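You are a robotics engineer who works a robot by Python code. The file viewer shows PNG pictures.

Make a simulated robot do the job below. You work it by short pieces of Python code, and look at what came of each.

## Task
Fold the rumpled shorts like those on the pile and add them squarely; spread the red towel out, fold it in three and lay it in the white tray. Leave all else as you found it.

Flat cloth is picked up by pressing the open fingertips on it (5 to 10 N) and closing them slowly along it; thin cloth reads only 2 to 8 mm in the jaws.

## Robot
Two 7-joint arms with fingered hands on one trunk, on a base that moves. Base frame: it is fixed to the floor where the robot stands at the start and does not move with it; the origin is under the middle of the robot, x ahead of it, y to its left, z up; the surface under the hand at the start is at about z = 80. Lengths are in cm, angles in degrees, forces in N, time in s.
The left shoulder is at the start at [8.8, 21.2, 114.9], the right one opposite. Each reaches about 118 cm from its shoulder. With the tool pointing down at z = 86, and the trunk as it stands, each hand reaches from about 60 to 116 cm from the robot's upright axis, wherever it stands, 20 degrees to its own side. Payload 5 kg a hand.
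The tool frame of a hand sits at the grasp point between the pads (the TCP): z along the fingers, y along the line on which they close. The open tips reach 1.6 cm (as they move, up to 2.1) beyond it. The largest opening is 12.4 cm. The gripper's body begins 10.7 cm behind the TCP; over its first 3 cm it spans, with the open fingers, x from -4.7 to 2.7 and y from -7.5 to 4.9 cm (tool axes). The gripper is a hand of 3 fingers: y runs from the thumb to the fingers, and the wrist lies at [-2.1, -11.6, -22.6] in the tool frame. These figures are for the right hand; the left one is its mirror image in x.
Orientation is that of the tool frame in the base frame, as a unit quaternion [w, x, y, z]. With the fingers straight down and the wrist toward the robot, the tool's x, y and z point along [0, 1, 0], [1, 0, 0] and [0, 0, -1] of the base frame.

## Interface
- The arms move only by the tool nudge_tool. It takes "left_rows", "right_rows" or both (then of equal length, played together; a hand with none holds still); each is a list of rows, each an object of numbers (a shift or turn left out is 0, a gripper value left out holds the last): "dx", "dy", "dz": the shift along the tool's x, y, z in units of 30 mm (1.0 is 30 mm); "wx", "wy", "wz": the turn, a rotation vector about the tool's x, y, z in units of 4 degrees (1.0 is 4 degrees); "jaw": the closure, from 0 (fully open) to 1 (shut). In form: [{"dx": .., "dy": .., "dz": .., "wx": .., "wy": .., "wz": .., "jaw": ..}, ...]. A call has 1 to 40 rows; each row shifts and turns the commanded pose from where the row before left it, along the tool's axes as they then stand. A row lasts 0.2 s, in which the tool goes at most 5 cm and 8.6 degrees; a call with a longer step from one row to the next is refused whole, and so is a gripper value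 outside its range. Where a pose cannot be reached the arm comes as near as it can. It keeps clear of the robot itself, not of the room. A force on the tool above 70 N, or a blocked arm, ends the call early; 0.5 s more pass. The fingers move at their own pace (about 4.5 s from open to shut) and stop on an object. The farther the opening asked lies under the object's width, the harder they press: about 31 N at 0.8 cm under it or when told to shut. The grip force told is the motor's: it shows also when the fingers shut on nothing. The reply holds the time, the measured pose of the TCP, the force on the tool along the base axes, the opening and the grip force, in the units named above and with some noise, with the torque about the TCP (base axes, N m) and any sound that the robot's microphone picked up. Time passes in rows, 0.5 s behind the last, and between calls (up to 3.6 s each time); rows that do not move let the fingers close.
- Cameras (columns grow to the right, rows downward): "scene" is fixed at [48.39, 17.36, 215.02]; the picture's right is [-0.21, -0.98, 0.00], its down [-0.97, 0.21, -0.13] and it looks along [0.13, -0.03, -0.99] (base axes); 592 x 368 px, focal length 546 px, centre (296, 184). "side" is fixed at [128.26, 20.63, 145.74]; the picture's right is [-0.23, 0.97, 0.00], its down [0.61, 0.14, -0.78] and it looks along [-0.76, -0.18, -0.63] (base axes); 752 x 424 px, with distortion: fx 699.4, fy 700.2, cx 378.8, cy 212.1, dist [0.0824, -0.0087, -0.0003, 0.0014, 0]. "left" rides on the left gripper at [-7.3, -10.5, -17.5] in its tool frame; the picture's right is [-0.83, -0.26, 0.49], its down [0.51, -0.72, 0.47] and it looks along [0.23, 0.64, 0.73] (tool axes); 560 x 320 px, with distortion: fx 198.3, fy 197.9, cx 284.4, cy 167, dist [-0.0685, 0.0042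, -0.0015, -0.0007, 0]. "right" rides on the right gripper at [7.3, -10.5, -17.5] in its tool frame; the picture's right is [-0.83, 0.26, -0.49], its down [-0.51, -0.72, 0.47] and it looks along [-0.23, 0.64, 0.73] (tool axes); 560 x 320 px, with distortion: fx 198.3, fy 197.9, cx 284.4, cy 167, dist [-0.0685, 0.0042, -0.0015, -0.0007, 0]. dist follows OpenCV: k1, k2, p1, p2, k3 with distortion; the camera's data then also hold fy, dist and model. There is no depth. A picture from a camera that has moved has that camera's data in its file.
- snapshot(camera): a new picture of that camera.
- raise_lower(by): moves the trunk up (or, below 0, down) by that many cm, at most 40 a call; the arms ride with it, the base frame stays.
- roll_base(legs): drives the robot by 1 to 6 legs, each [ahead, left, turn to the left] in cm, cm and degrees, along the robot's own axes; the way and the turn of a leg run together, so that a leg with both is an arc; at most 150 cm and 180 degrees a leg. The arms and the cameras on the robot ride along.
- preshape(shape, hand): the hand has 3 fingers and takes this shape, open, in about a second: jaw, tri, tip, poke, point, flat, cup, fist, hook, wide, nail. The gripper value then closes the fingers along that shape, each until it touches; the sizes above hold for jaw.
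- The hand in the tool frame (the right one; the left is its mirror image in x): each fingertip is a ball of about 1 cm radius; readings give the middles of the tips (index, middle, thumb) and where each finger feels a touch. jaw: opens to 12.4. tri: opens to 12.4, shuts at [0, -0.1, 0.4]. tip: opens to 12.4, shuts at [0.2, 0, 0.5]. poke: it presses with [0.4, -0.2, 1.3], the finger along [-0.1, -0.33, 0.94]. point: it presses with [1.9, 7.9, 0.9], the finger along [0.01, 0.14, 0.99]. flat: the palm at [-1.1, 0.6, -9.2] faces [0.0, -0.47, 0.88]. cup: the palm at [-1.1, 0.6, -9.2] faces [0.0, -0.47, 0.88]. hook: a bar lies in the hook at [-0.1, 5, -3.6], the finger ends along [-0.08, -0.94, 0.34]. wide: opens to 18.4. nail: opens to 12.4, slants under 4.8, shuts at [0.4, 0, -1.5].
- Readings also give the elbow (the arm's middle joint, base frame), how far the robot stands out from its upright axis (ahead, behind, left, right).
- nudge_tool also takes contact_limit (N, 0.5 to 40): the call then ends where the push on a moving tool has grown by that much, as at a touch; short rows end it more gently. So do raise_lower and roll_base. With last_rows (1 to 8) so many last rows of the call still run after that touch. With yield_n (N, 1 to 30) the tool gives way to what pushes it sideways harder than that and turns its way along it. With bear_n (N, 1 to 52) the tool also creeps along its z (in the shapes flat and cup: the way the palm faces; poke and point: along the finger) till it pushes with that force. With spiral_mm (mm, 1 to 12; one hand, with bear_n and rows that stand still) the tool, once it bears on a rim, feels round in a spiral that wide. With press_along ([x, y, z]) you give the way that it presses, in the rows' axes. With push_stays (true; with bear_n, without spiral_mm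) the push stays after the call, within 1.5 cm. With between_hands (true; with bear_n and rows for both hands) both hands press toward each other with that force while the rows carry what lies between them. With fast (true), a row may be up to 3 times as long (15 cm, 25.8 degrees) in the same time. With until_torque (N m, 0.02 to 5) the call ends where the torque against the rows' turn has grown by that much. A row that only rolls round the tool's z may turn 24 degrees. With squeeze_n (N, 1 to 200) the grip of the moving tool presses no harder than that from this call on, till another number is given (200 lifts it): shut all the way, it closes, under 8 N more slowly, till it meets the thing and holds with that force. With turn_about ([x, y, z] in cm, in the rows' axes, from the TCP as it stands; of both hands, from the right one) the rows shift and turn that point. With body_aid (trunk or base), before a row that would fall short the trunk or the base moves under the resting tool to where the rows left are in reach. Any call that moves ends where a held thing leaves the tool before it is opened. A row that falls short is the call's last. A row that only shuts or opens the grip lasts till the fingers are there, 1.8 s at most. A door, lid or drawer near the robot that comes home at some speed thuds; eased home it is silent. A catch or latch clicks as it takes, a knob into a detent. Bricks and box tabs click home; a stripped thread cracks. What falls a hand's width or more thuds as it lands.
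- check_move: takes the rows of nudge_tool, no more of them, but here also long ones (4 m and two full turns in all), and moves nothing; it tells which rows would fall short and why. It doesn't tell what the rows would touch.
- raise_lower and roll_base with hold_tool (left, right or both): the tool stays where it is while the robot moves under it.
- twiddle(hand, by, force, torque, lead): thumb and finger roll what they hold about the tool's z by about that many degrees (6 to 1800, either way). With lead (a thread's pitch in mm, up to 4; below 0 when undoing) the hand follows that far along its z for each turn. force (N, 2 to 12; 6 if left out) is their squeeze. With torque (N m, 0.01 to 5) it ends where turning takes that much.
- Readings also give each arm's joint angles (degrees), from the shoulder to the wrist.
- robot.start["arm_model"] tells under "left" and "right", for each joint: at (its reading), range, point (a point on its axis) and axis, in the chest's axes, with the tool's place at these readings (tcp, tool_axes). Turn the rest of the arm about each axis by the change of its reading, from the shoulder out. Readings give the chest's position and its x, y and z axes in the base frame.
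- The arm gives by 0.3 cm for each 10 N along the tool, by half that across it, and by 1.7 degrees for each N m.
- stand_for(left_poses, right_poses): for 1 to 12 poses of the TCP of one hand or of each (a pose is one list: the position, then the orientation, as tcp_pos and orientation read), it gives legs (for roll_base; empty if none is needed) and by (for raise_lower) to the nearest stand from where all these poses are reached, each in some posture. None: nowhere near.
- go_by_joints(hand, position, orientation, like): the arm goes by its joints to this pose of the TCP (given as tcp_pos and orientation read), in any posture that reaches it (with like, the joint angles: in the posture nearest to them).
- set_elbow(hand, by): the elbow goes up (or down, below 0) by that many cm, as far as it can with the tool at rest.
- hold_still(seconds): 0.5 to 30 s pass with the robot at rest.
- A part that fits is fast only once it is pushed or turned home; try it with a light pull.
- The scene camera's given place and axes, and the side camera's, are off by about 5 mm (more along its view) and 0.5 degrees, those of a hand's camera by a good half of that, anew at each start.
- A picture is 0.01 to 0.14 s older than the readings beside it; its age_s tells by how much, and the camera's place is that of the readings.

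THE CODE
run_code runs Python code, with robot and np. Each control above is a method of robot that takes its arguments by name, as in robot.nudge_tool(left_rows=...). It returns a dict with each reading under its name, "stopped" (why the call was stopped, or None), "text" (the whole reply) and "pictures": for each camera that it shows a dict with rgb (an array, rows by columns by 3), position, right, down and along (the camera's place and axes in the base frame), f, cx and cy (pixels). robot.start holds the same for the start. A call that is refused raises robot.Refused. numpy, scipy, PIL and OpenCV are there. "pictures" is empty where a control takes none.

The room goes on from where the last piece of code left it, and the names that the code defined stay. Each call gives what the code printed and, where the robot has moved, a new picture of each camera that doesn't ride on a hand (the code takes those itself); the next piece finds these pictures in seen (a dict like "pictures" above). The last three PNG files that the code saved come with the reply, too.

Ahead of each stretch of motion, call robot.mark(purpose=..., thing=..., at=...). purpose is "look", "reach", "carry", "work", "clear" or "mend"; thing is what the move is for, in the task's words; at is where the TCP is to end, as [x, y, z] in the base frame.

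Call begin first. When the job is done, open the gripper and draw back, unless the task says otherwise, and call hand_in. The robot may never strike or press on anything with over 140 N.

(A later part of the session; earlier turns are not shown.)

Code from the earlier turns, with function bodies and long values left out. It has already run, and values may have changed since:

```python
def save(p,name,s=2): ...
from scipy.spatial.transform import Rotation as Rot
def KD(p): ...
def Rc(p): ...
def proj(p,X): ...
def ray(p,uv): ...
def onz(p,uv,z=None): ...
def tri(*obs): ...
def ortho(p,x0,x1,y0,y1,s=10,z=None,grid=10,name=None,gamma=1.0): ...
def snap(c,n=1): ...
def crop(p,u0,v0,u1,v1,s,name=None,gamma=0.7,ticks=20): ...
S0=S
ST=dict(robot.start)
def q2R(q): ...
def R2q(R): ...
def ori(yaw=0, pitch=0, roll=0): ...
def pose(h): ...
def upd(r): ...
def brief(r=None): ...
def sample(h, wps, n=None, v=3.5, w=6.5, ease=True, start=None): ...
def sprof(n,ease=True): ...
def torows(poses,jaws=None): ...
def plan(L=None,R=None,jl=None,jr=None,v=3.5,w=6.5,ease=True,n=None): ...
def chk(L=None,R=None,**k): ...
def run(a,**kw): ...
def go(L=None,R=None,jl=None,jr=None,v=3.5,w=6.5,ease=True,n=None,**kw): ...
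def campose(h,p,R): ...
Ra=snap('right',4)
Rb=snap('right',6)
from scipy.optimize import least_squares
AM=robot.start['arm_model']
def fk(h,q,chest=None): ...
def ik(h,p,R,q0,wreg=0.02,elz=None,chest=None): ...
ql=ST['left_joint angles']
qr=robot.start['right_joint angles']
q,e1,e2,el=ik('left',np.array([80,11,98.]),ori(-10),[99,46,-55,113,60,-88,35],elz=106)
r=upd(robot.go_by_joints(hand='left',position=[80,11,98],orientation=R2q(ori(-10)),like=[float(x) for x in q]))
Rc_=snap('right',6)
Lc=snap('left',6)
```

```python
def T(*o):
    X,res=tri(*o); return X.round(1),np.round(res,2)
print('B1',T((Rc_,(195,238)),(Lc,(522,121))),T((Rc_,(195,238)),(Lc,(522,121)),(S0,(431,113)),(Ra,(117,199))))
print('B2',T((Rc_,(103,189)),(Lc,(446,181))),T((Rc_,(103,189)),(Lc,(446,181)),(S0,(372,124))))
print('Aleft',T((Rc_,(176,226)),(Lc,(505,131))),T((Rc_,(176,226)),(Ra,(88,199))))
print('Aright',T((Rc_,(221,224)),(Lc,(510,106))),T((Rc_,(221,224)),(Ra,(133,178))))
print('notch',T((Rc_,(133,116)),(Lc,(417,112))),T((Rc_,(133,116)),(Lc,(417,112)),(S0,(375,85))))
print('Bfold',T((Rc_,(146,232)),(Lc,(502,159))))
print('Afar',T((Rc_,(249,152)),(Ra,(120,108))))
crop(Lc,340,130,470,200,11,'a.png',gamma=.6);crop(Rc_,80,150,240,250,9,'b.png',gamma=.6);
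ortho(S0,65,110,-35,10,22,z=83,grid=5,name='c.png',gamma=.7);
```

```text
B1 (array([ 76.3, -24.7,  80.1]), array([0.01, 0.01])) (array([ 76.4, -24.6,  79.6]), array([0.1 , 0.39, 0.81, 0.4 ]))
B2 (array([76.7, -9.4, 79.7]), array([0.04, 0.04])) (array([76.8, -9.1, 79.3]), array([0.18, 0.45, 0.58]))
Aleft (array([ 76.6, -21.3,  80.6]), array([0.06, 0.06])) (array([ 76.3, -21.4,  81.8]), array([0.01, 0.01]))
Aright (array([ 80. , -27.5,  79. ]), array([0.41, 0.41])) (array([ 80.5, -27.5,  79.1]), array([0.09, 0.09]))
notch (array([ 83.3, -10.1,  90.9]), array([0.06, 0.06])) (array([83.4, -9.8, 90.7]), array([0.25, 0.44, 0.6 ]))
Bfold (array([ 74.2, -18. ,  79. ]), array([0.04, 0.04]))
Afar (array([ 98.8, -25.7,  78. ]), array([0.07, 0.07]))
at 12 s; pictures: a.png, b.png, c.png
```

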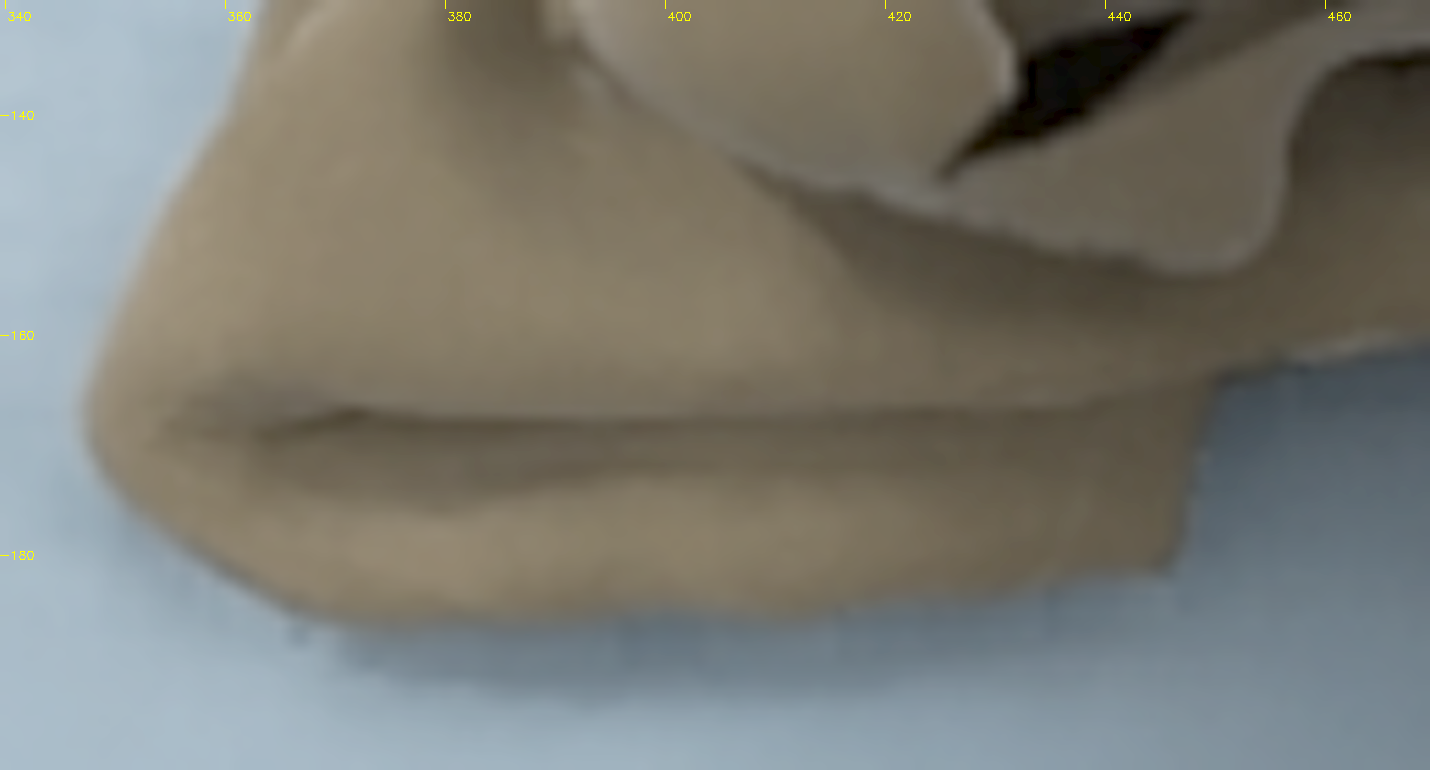

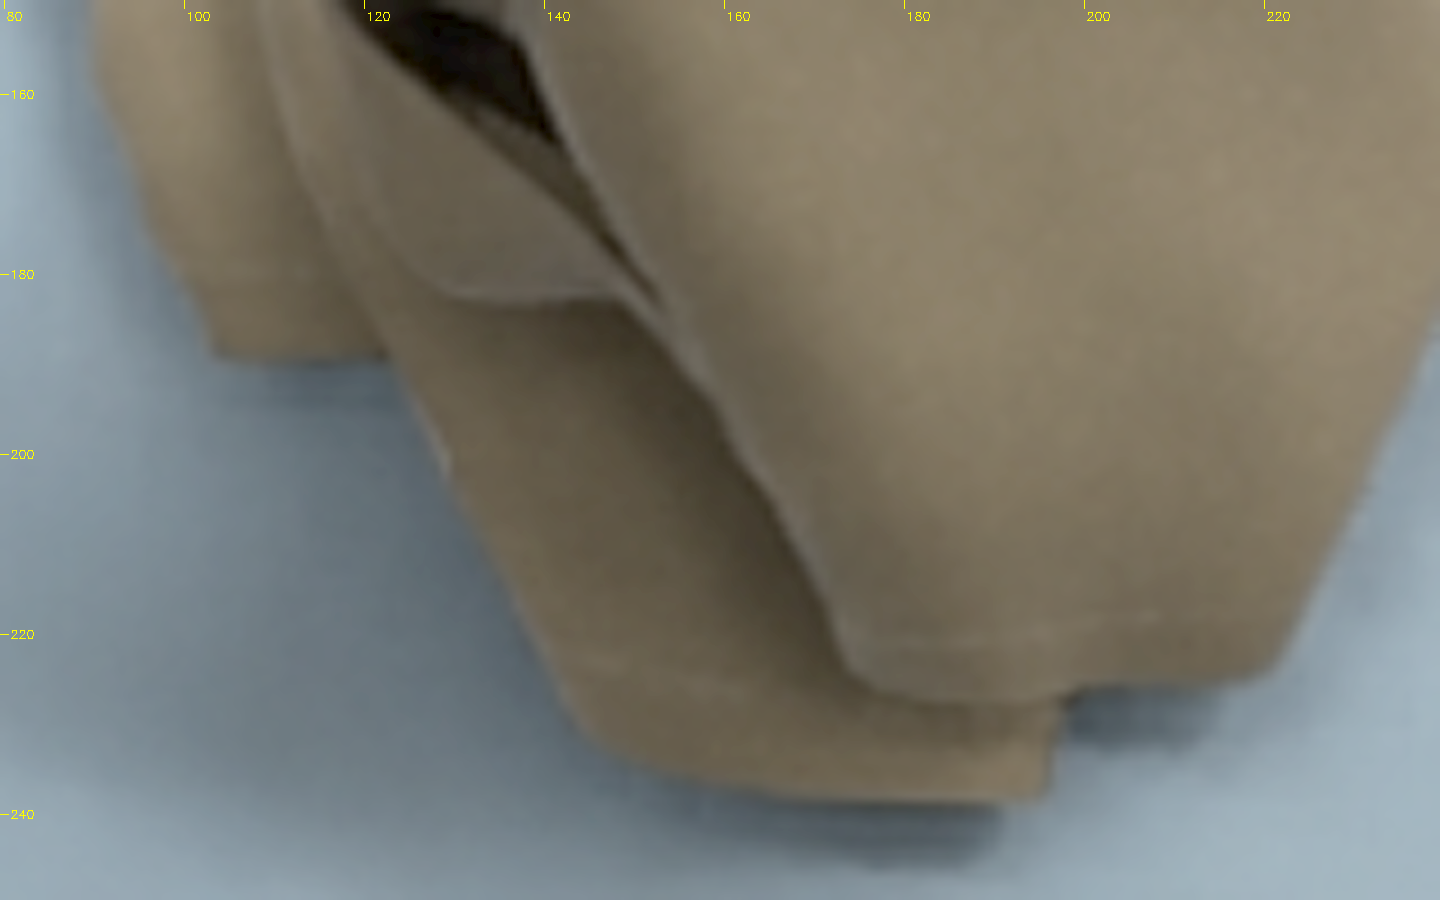

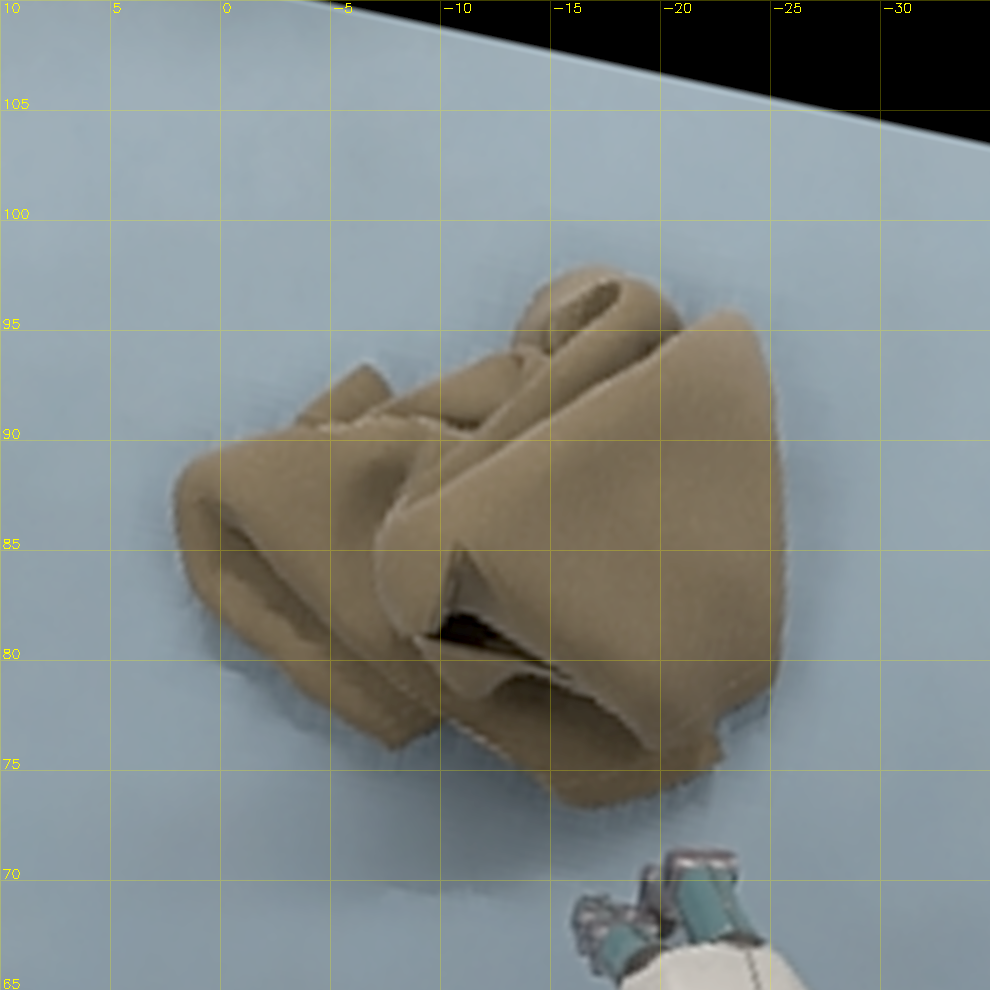

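```python
def tips(h):
    p,R=pose(h); return (p+np.array(ST[h+'_fingertips'])@R.T).round(1)
robot.mark(purpose='reach',thing='rumpled shorts, hem corner of the left leg',at=[78.0,-6.7,81.5])
r=go(L=[((77.5,-3,92),ori(-25)),((77.8,-6.5,85.5),ori(-30))],jl=0.7,n=15)
print(r['text']); print(tips('left'))
L1=snap('left',3); R1=snap('right',3); save(L1,'a.png',3); save(R1,'b.png',3)
```

```text
t 15.6 stopped: None
  left [77.82, -6.49, 85.51] z [ 0.  0. -1.] y [ 0.87 -0.5   0.  ] F [0.0, -0.1, 0.6] w 3.73 g 0.0 J [98.6, 26.7, -67.2, 101.7, 47.7, -75.2, 38.3] el [49.61, 39.7, 97.99]
  right [79.0, -31.02, 97.17] z [ 0. -0. -1.] y [1. 0. 0.] F [0.0, 0.1, 0.5] w 12.37 g 0.0 J [101.8, 58.7, -56.8, 107.9, -121.7, 80.3, -136.7] el [35.0, -60.5, 106.9]
time_s: 15.6
left_tcp_pos: [77.82, -6.49, 85.51]
left_orientation: [0.0, 0.865, 0.501, 0.001]
left_wrist_force: [0.0, -0.1, 0.6]
left_ft_torque: [0.05, 0.01, 0.02]
left_width: 3.73
left_gripper_force: 0.0
left_shape: jaw
left_fingertips: [[-0.85, 2.74, 0.48], [1.5, 2.8, 0.52], [-0.01, -2.97, 0.42]]
left_joint angles: [98.6, 26.7, -67.2, 101.7, 47.7, -75.2, 38.3]
left_elbow: [49.61, 39.7, 97.99]
right_tcp_pos: [79.0, -31.02, 97.17]
right_orientation: [0.001, 0.707, 0.707, -0.001]
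right_wrist_force: [0.0, 0.1, 0.5]
right_ft_torque: [-0.03, 0.03, -0.01]
right_width: 12.37
right_gripper_force: 0.0
right_shape: jaw
right_fingertips: [[0.88, 7.16, 0.42], [-1.63, 7.22, 0.56], [0.03, -7.22, 0.16]]
right_joint angles: [101.8, 58.7, -56.8, 107.9, -121.7, 80.3, -136.7]
right_elbow: [35.0, -60.5, 106.9]
left joints allow a turn about the tool's z of: [200.0, -140.0]
trunk travel left (down, up): [-34.1, 22.2]
robot x, y, heading: [-0.4, 0.11, -0.0]
stands out: [89.0, 29.0, 48.0, 70.0]
chest position: [7.07, 0.01, 116.05]
chest axes: [[0.8391, 0.0, -0.544], [0.0, 1.0, -0.0001], [0.544, 0.0001, 0.8391]]
[[79.8 -8.6 85. ]
 [81.  -6.6 85. ]
 [75.2 -5.  85.1]]
at 16 s; pictures: scene, side, a.png, b.png
```

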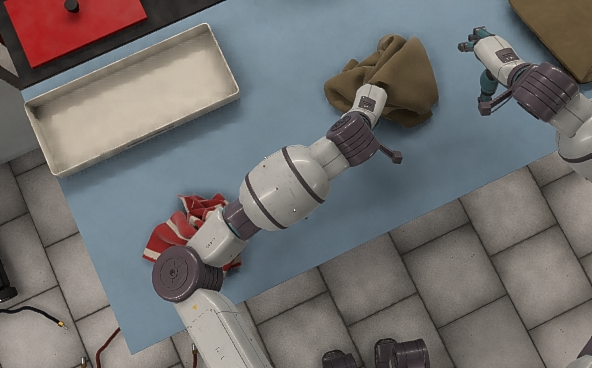

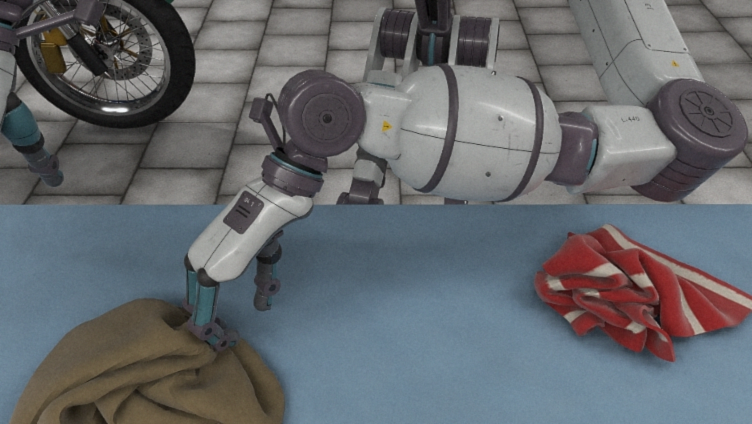

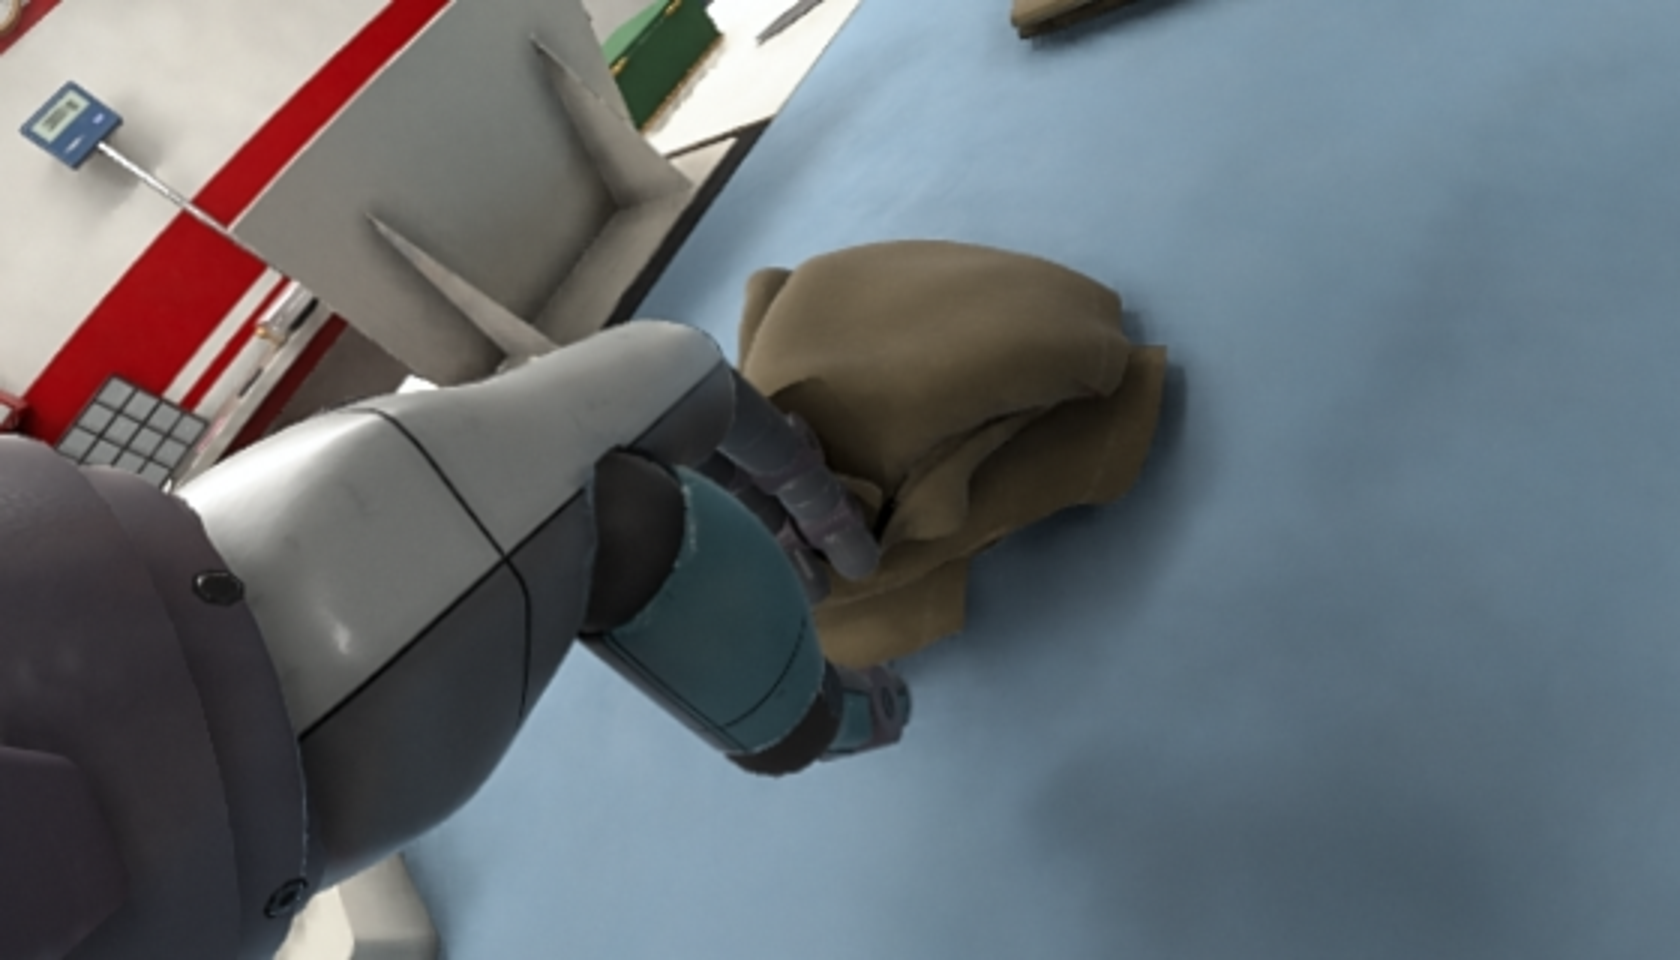

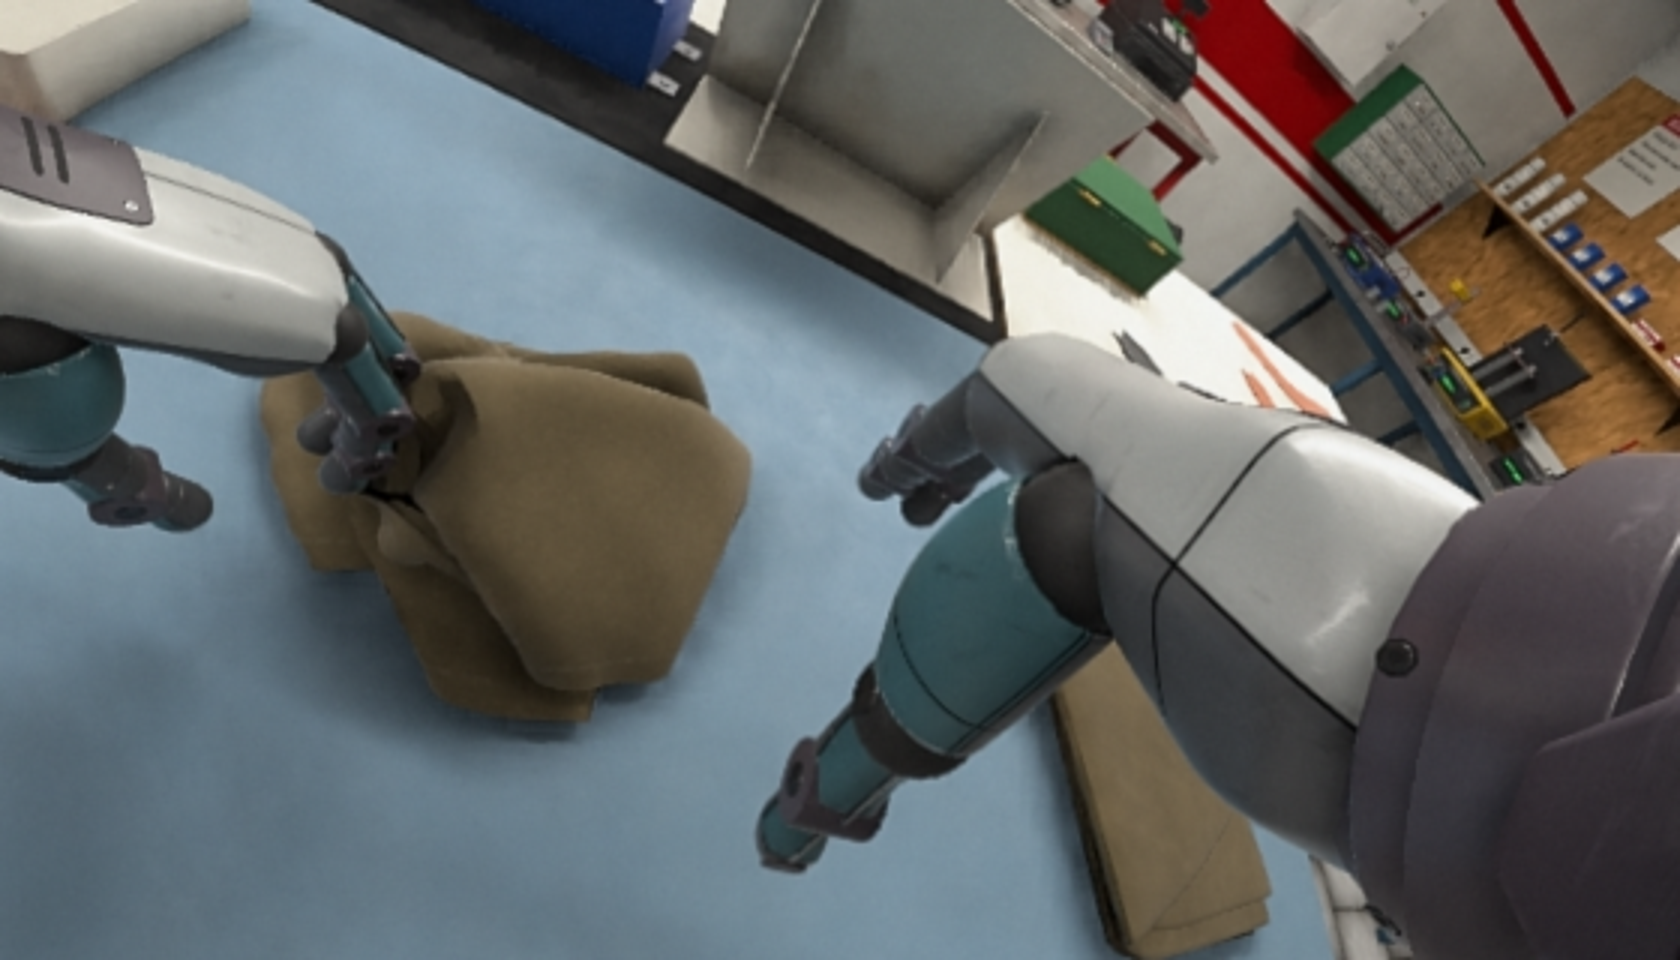

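```python
def tool(h,d):
    p,R=pose(h); return p+R@np.array(d,float)
p=tool('left',[0,-1.0,0]); 
r=go(L=[((p[0],p[1],83.3),None),((p[0],p[1],79.5),None)],v=0.45,ease=False,contact_limit=4)
print(r['text']); print(tips('left'))
L1=snap('left',3); R1=snap('right',3); crop(L1,200,100,420,290,6,'a.png'); crop(R1,0,80,260,260,6,'b.png');
```

```text
t 18.5 stopped: stopped in row 11 (left hand): the force on the tool changed by as much as was asked; the commanded pose now lies on the row's line, as far along as the tool got
  left [76.91, -6.0, 81.76] z [ 0.01 -0.   -1.  ] y [ 0.87 -0.5   0.01] F [0.5, 0.4, 2.2] w 3.62 g 0.2 J [96.0, 28.0, -68.7, 102.8, 44.9, -72.6, 39.3] el [48.4, 40.7, 96.18]
  right [78.96, -31.01, 97.18] z [ 0. -0. -1.] y [1. 0. 0.] F [-0.4, -0.2, 0.1] w 12.37 g 0.1 J [101.8, 58.7, -56.7, 107.9, -121.7, 80.4, -136.8] el [35.0, -60.5, 106.9]
time_s: 18.5
left_tcp_pos: [76.91, -6.0, 81.76]
left_orientation: [0.003, 0.865, 0.501, 0.003]
left_wrist_force: [0.5, 0.4, 2.2]
left_ft_torque: [0.01, -0.03, 0.03]
left_width: 3.62
left_gripper_force: 0.2
left_shape: jaw
left_fingertips: [[-0.86, 2.76, 0.59], [1.46, 2.9, 0.53], [-0.01, -2.97, 0.42]]
left_joint angles: [96.0, 28.0, -68.7, 102.8, 44.9, -72.6, 39.3]
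left_elbow: [48.4, 40.7, 96.18]
right_tcp_pos: [78.96, -31.01, 97.18]
right_orientation: [0.001, 0.707, 0.707, 0.0]
right_wrist_force: [-0.4, -0.2, 0.1]
right_ft_torque: [0.03, -0.06, 0.0]
right_width: 12.37
right_gripper_force: 0.1
right_shape: jaw
right_fingertips: [[0.88, 7.16, 0.42], [-1.63, 7.22, 0.56], [0.03, -7.22, 0.16]]
right_joint angles: [101.8, 58.7, -56.7, 107.9, -121.7, 80.4, -136.8]
right_elbow: [35.0, -60.5, 106.9]
left joints allow a turn about the tool's z of: [200.0, -130.0]
trunk travel left (down, up): [-34.1, 22.2]
robot x, y, heading: [-0.4, 0.11, -0.0]
stands out: [89.0, 29.0, 49.0, 70.0]
chest position: [7.05, 0.02, 116.0]
chest axes: [[0.8389, 0.0, -0.5443], [-0.0001, 1.0, -0.0001], [0.5443, 0.0001, 0.8389]]
stopped in row 11 (left hand): the force on the tool changed by as much as was asked; the commanded pose now lies on the row's line, as far along as the tool got
[[78.9 -8.1 81.2]
 [80.2 -6.2 81.3]
 [74.3 -4.5 81.3]]
at 19 s; pictures: scene, side, a.png, b.png
```

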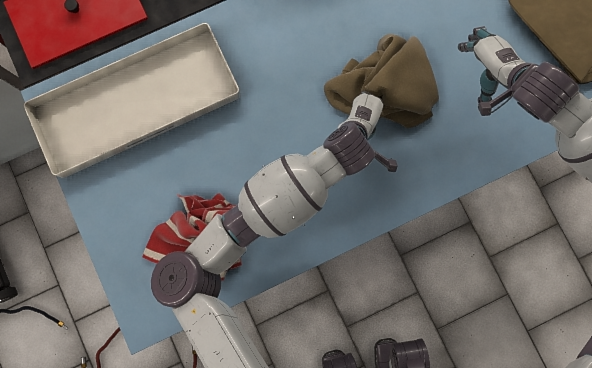

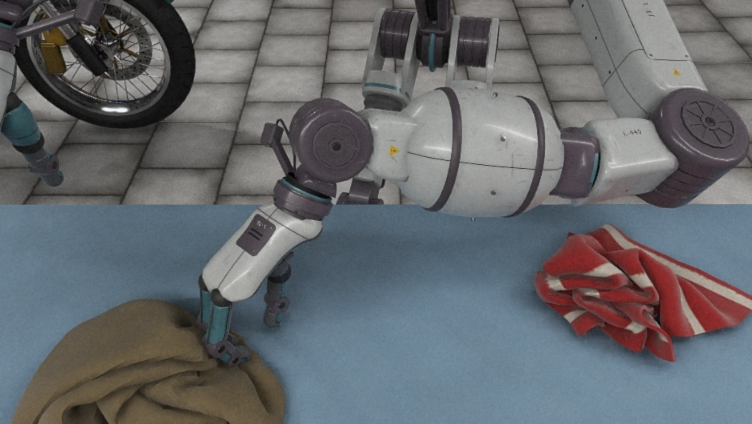

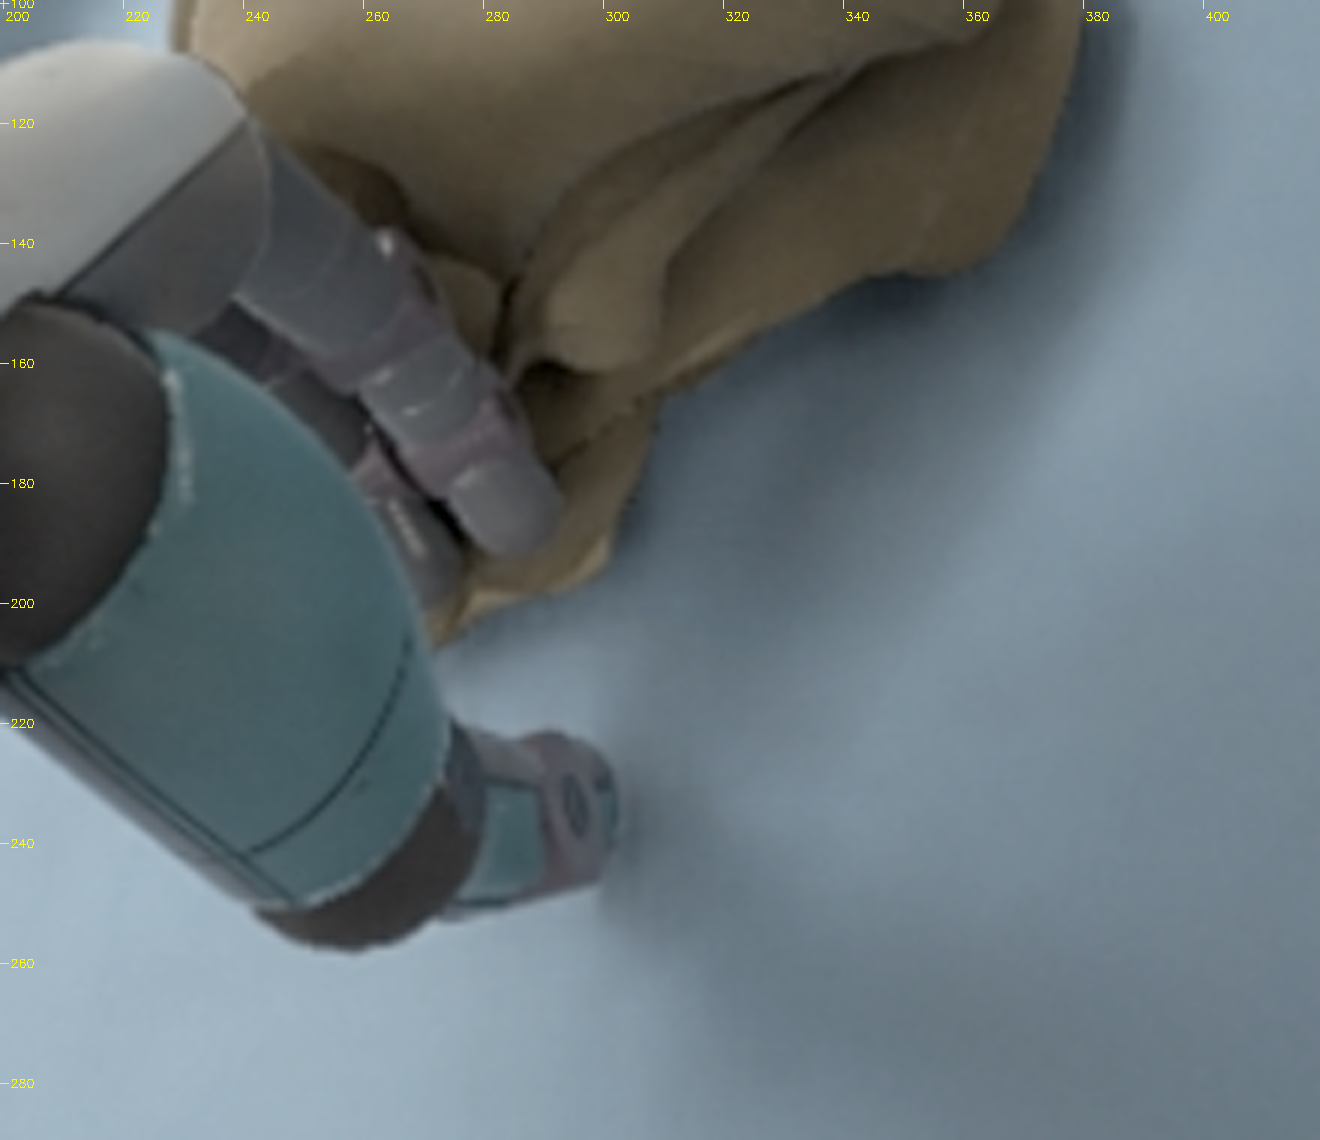

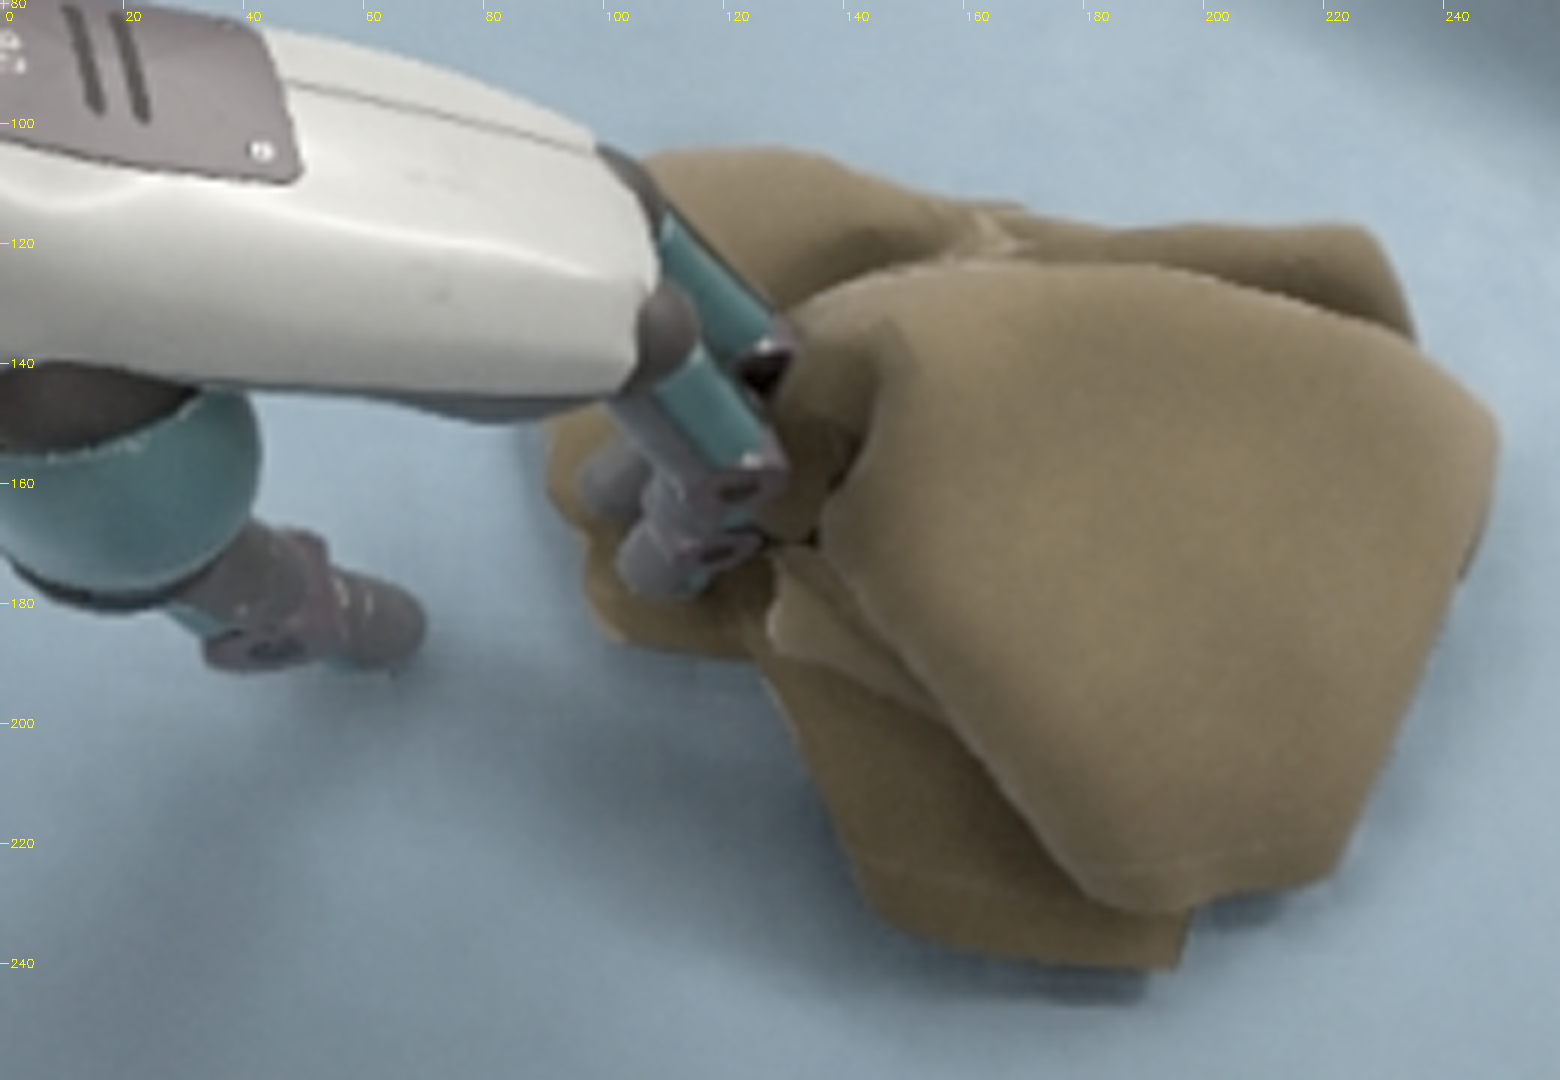

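```python
def pinch(hands,j0,n=7,bear=6,hold=2,**kw):
    a={h+'_rows':[{'jaw':float(j0)}]+[{'jaw':float(j)} for j in np.linspace(j0,1,n+1)[1:]]+[{'jaw':1.0}]*hold for h in hands}
    r=upd(robot.nudge_tool(**a,bear_n=bear,**kw)); brief(r); 
    for l in r['text'].split('\n'):
        if 'touch' in l or 'fingertips' in l or 'sound' in l or 'bear' in l or 'push' in l: print(l)
    return r
robot.mark(purpose='work',thing='rumpled shorts, pinch the hem corner',at=[76.9,-6.0,81.5])
r=pinch(['left'],0.7,n=6)
L1=snap('left',3); R1=snap('right',3); crop(L1,200,100,420,290,6,'a.png'); crop(R1,0,80,260,260,6,'b.png');
```

```text
t 22.9 stopped: None
  left [76.91, -5.96, 81.56] z [ 0.01 -0.   -1.  ] y [ 0.87 -0.5   0.01] F [1.5, 0.6, 6.8] w 0.45 g 31.3 J [95.8, 28.0, -68.7, 102.7, 44.9, -72.4, 39.1] el [48.3, 40.69, 96.1]
  right [78.95, -31.02, 97.2] z [ 0. -0. -1.] y [1. 0. 0.] F [-0.1, -0.4, 0.2] w 12.37 g 0.1 J [101.9, 58.7, -56.7, 107.9, -121.7, 80.4, -136.8] el [35.0, -60.5, 106.9]
left_fingertips: [[-0.86, 0.86, 0.43], [1.55, 0.74, 0.24], [0.12, 0.18, -0.18]]
right_fingertips: [[0.88, 7.16, 0.42], [-1.63, 7.22, 0.56], [0.03, -7.22, 0.16]]
at 24 s; pictures: scene, side, a.png, b.png
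```

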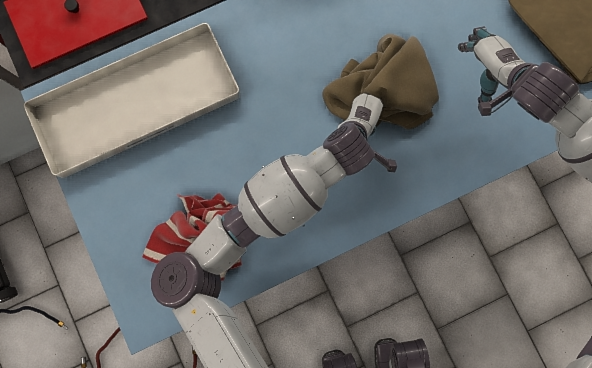

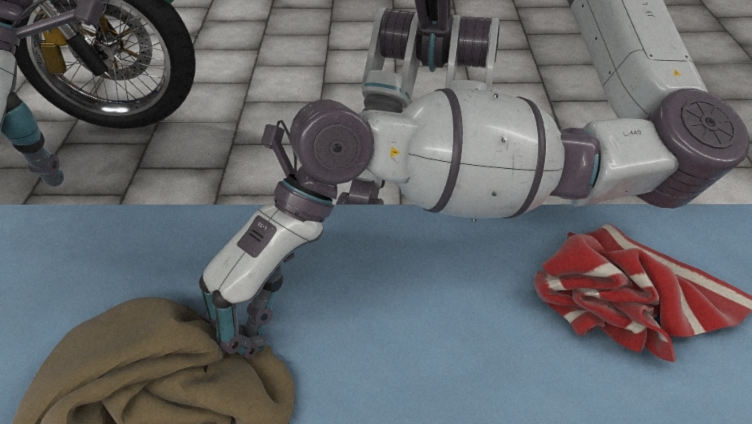

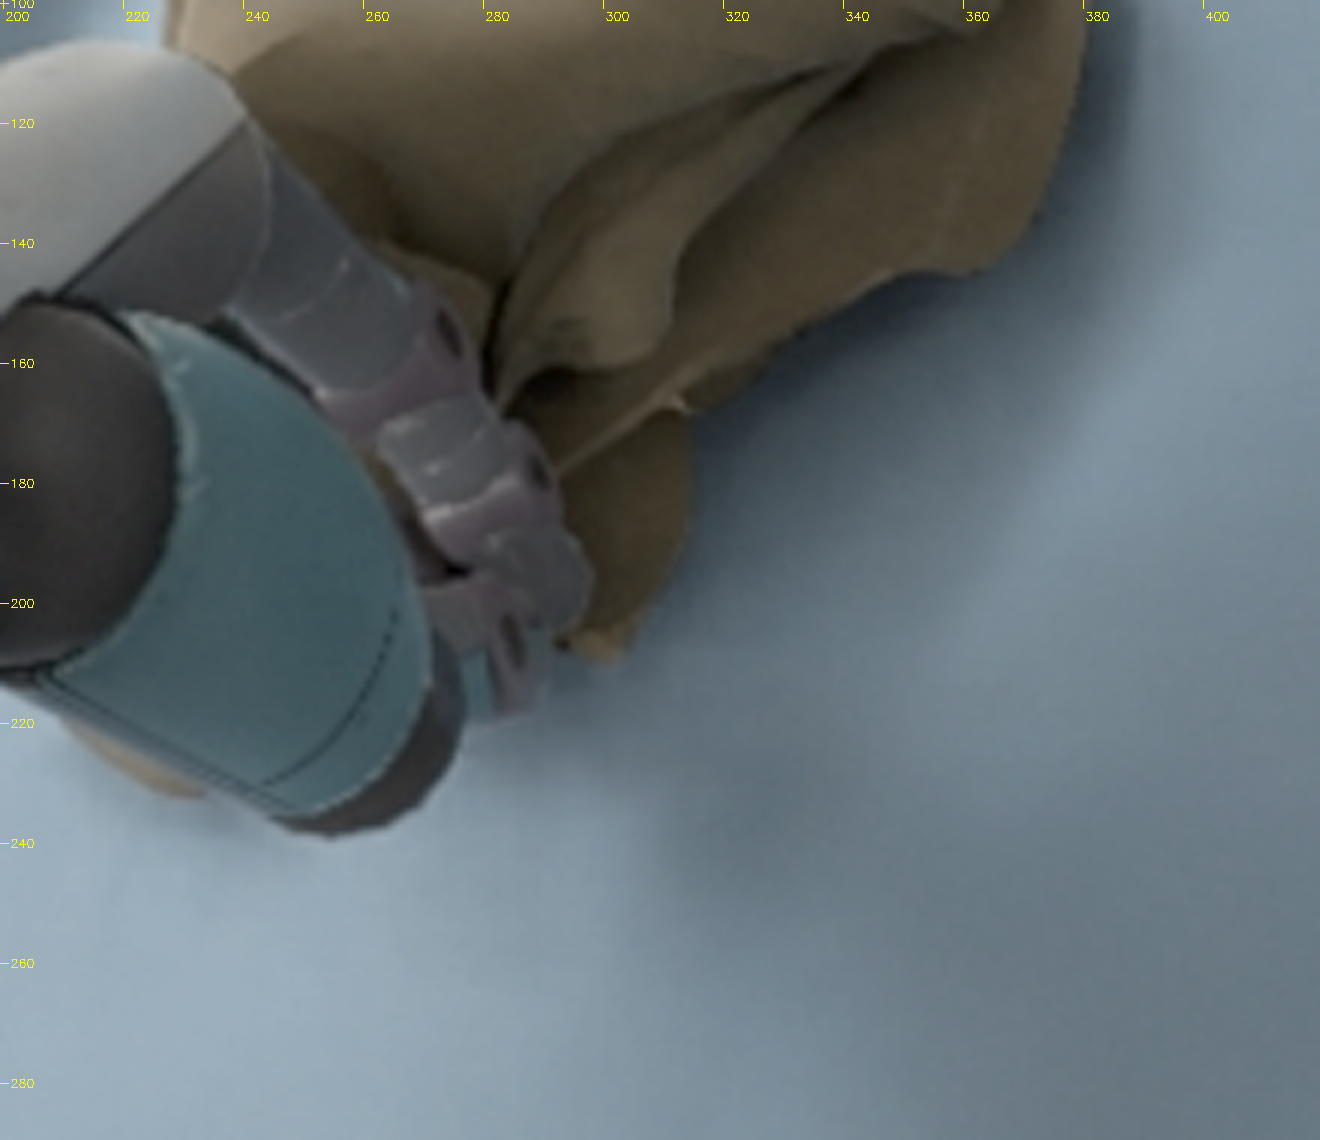

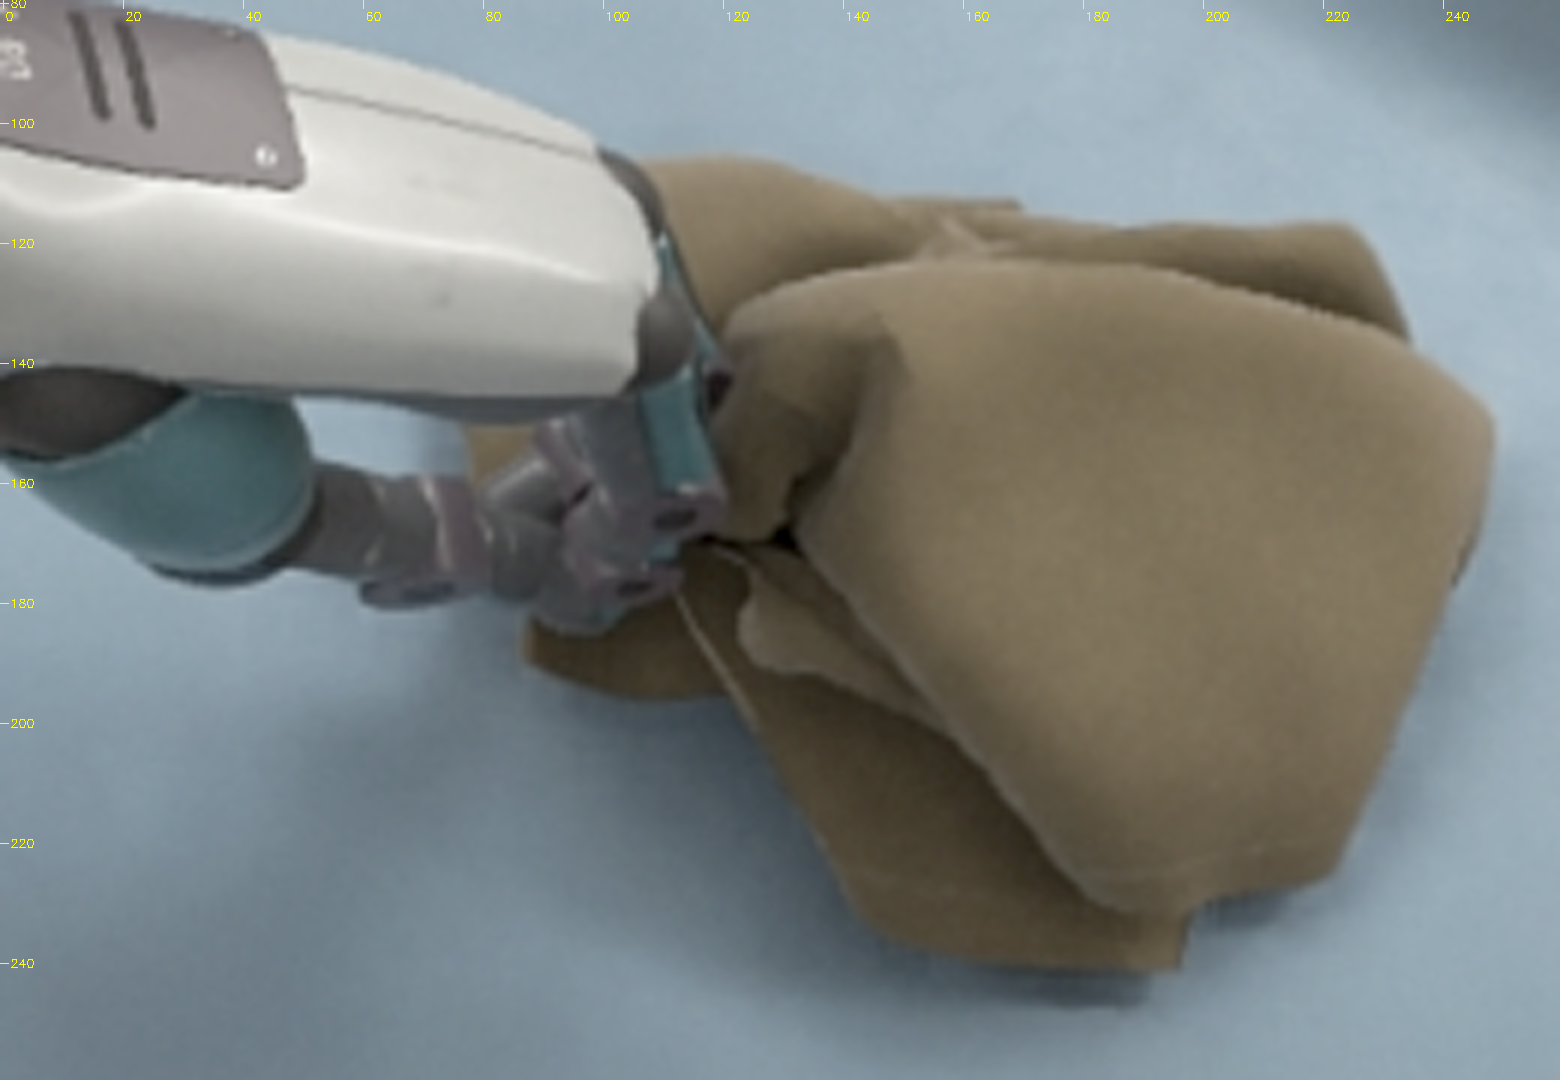

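```python
robot.mark(purpose='work',thing='rumpled shorts, draw the left leg out',at=[75,2,90])
r=go(L=[((76.6,-5.2,84.5),None),((75,2,90),None)],v=1.6)
print([l for l in r['text'].split('\n') if 'tips' in l or 'touch' in l])
L1=snap('left',3); R1=snap('right',3); save(L1,'a.png',3); save(R1,'b.png',3)
```

```text
t 24.6 stopped: stopped in row 4 (left hand): the held thing left the tool; the commanded pose is now the measured one
  left [76.58, -4.96, 84.66] z [ 0. -0. -1.] y [ 0.87 -0.5   0.  ] F [0.3, -0.2, -0.2] w 0.04 g 31.7 J [97.3, 29.0, -67.0, 104.4, 47.4, -74.9, 38.7] el [48.5, 41.52, 97.39]
  right [78.98, -31.01, 97.19] z [ 0. -0. -1.] y [1. 0. 0.] F [0.0, -0.2, 0.2] w 12.37 g 0.1 J [101.9, 58.8, -56.7, 107.9, -121.7, 80.4, -136.8] el [35.0, -60.5, 106.9]
['left_fingertips: [[-1.29, 0.77, 0.45], [1.5, 0.63, 0.3], [0.12, 0.2, -0.09]]', 'right_fingertips: [[0.88, 7.16, 0.42], [-1.63, 7.22, 0.56], [0.03, -7.22, 0.16]]']
at 25 s; pictures: scene, side, a.png, b.png
```

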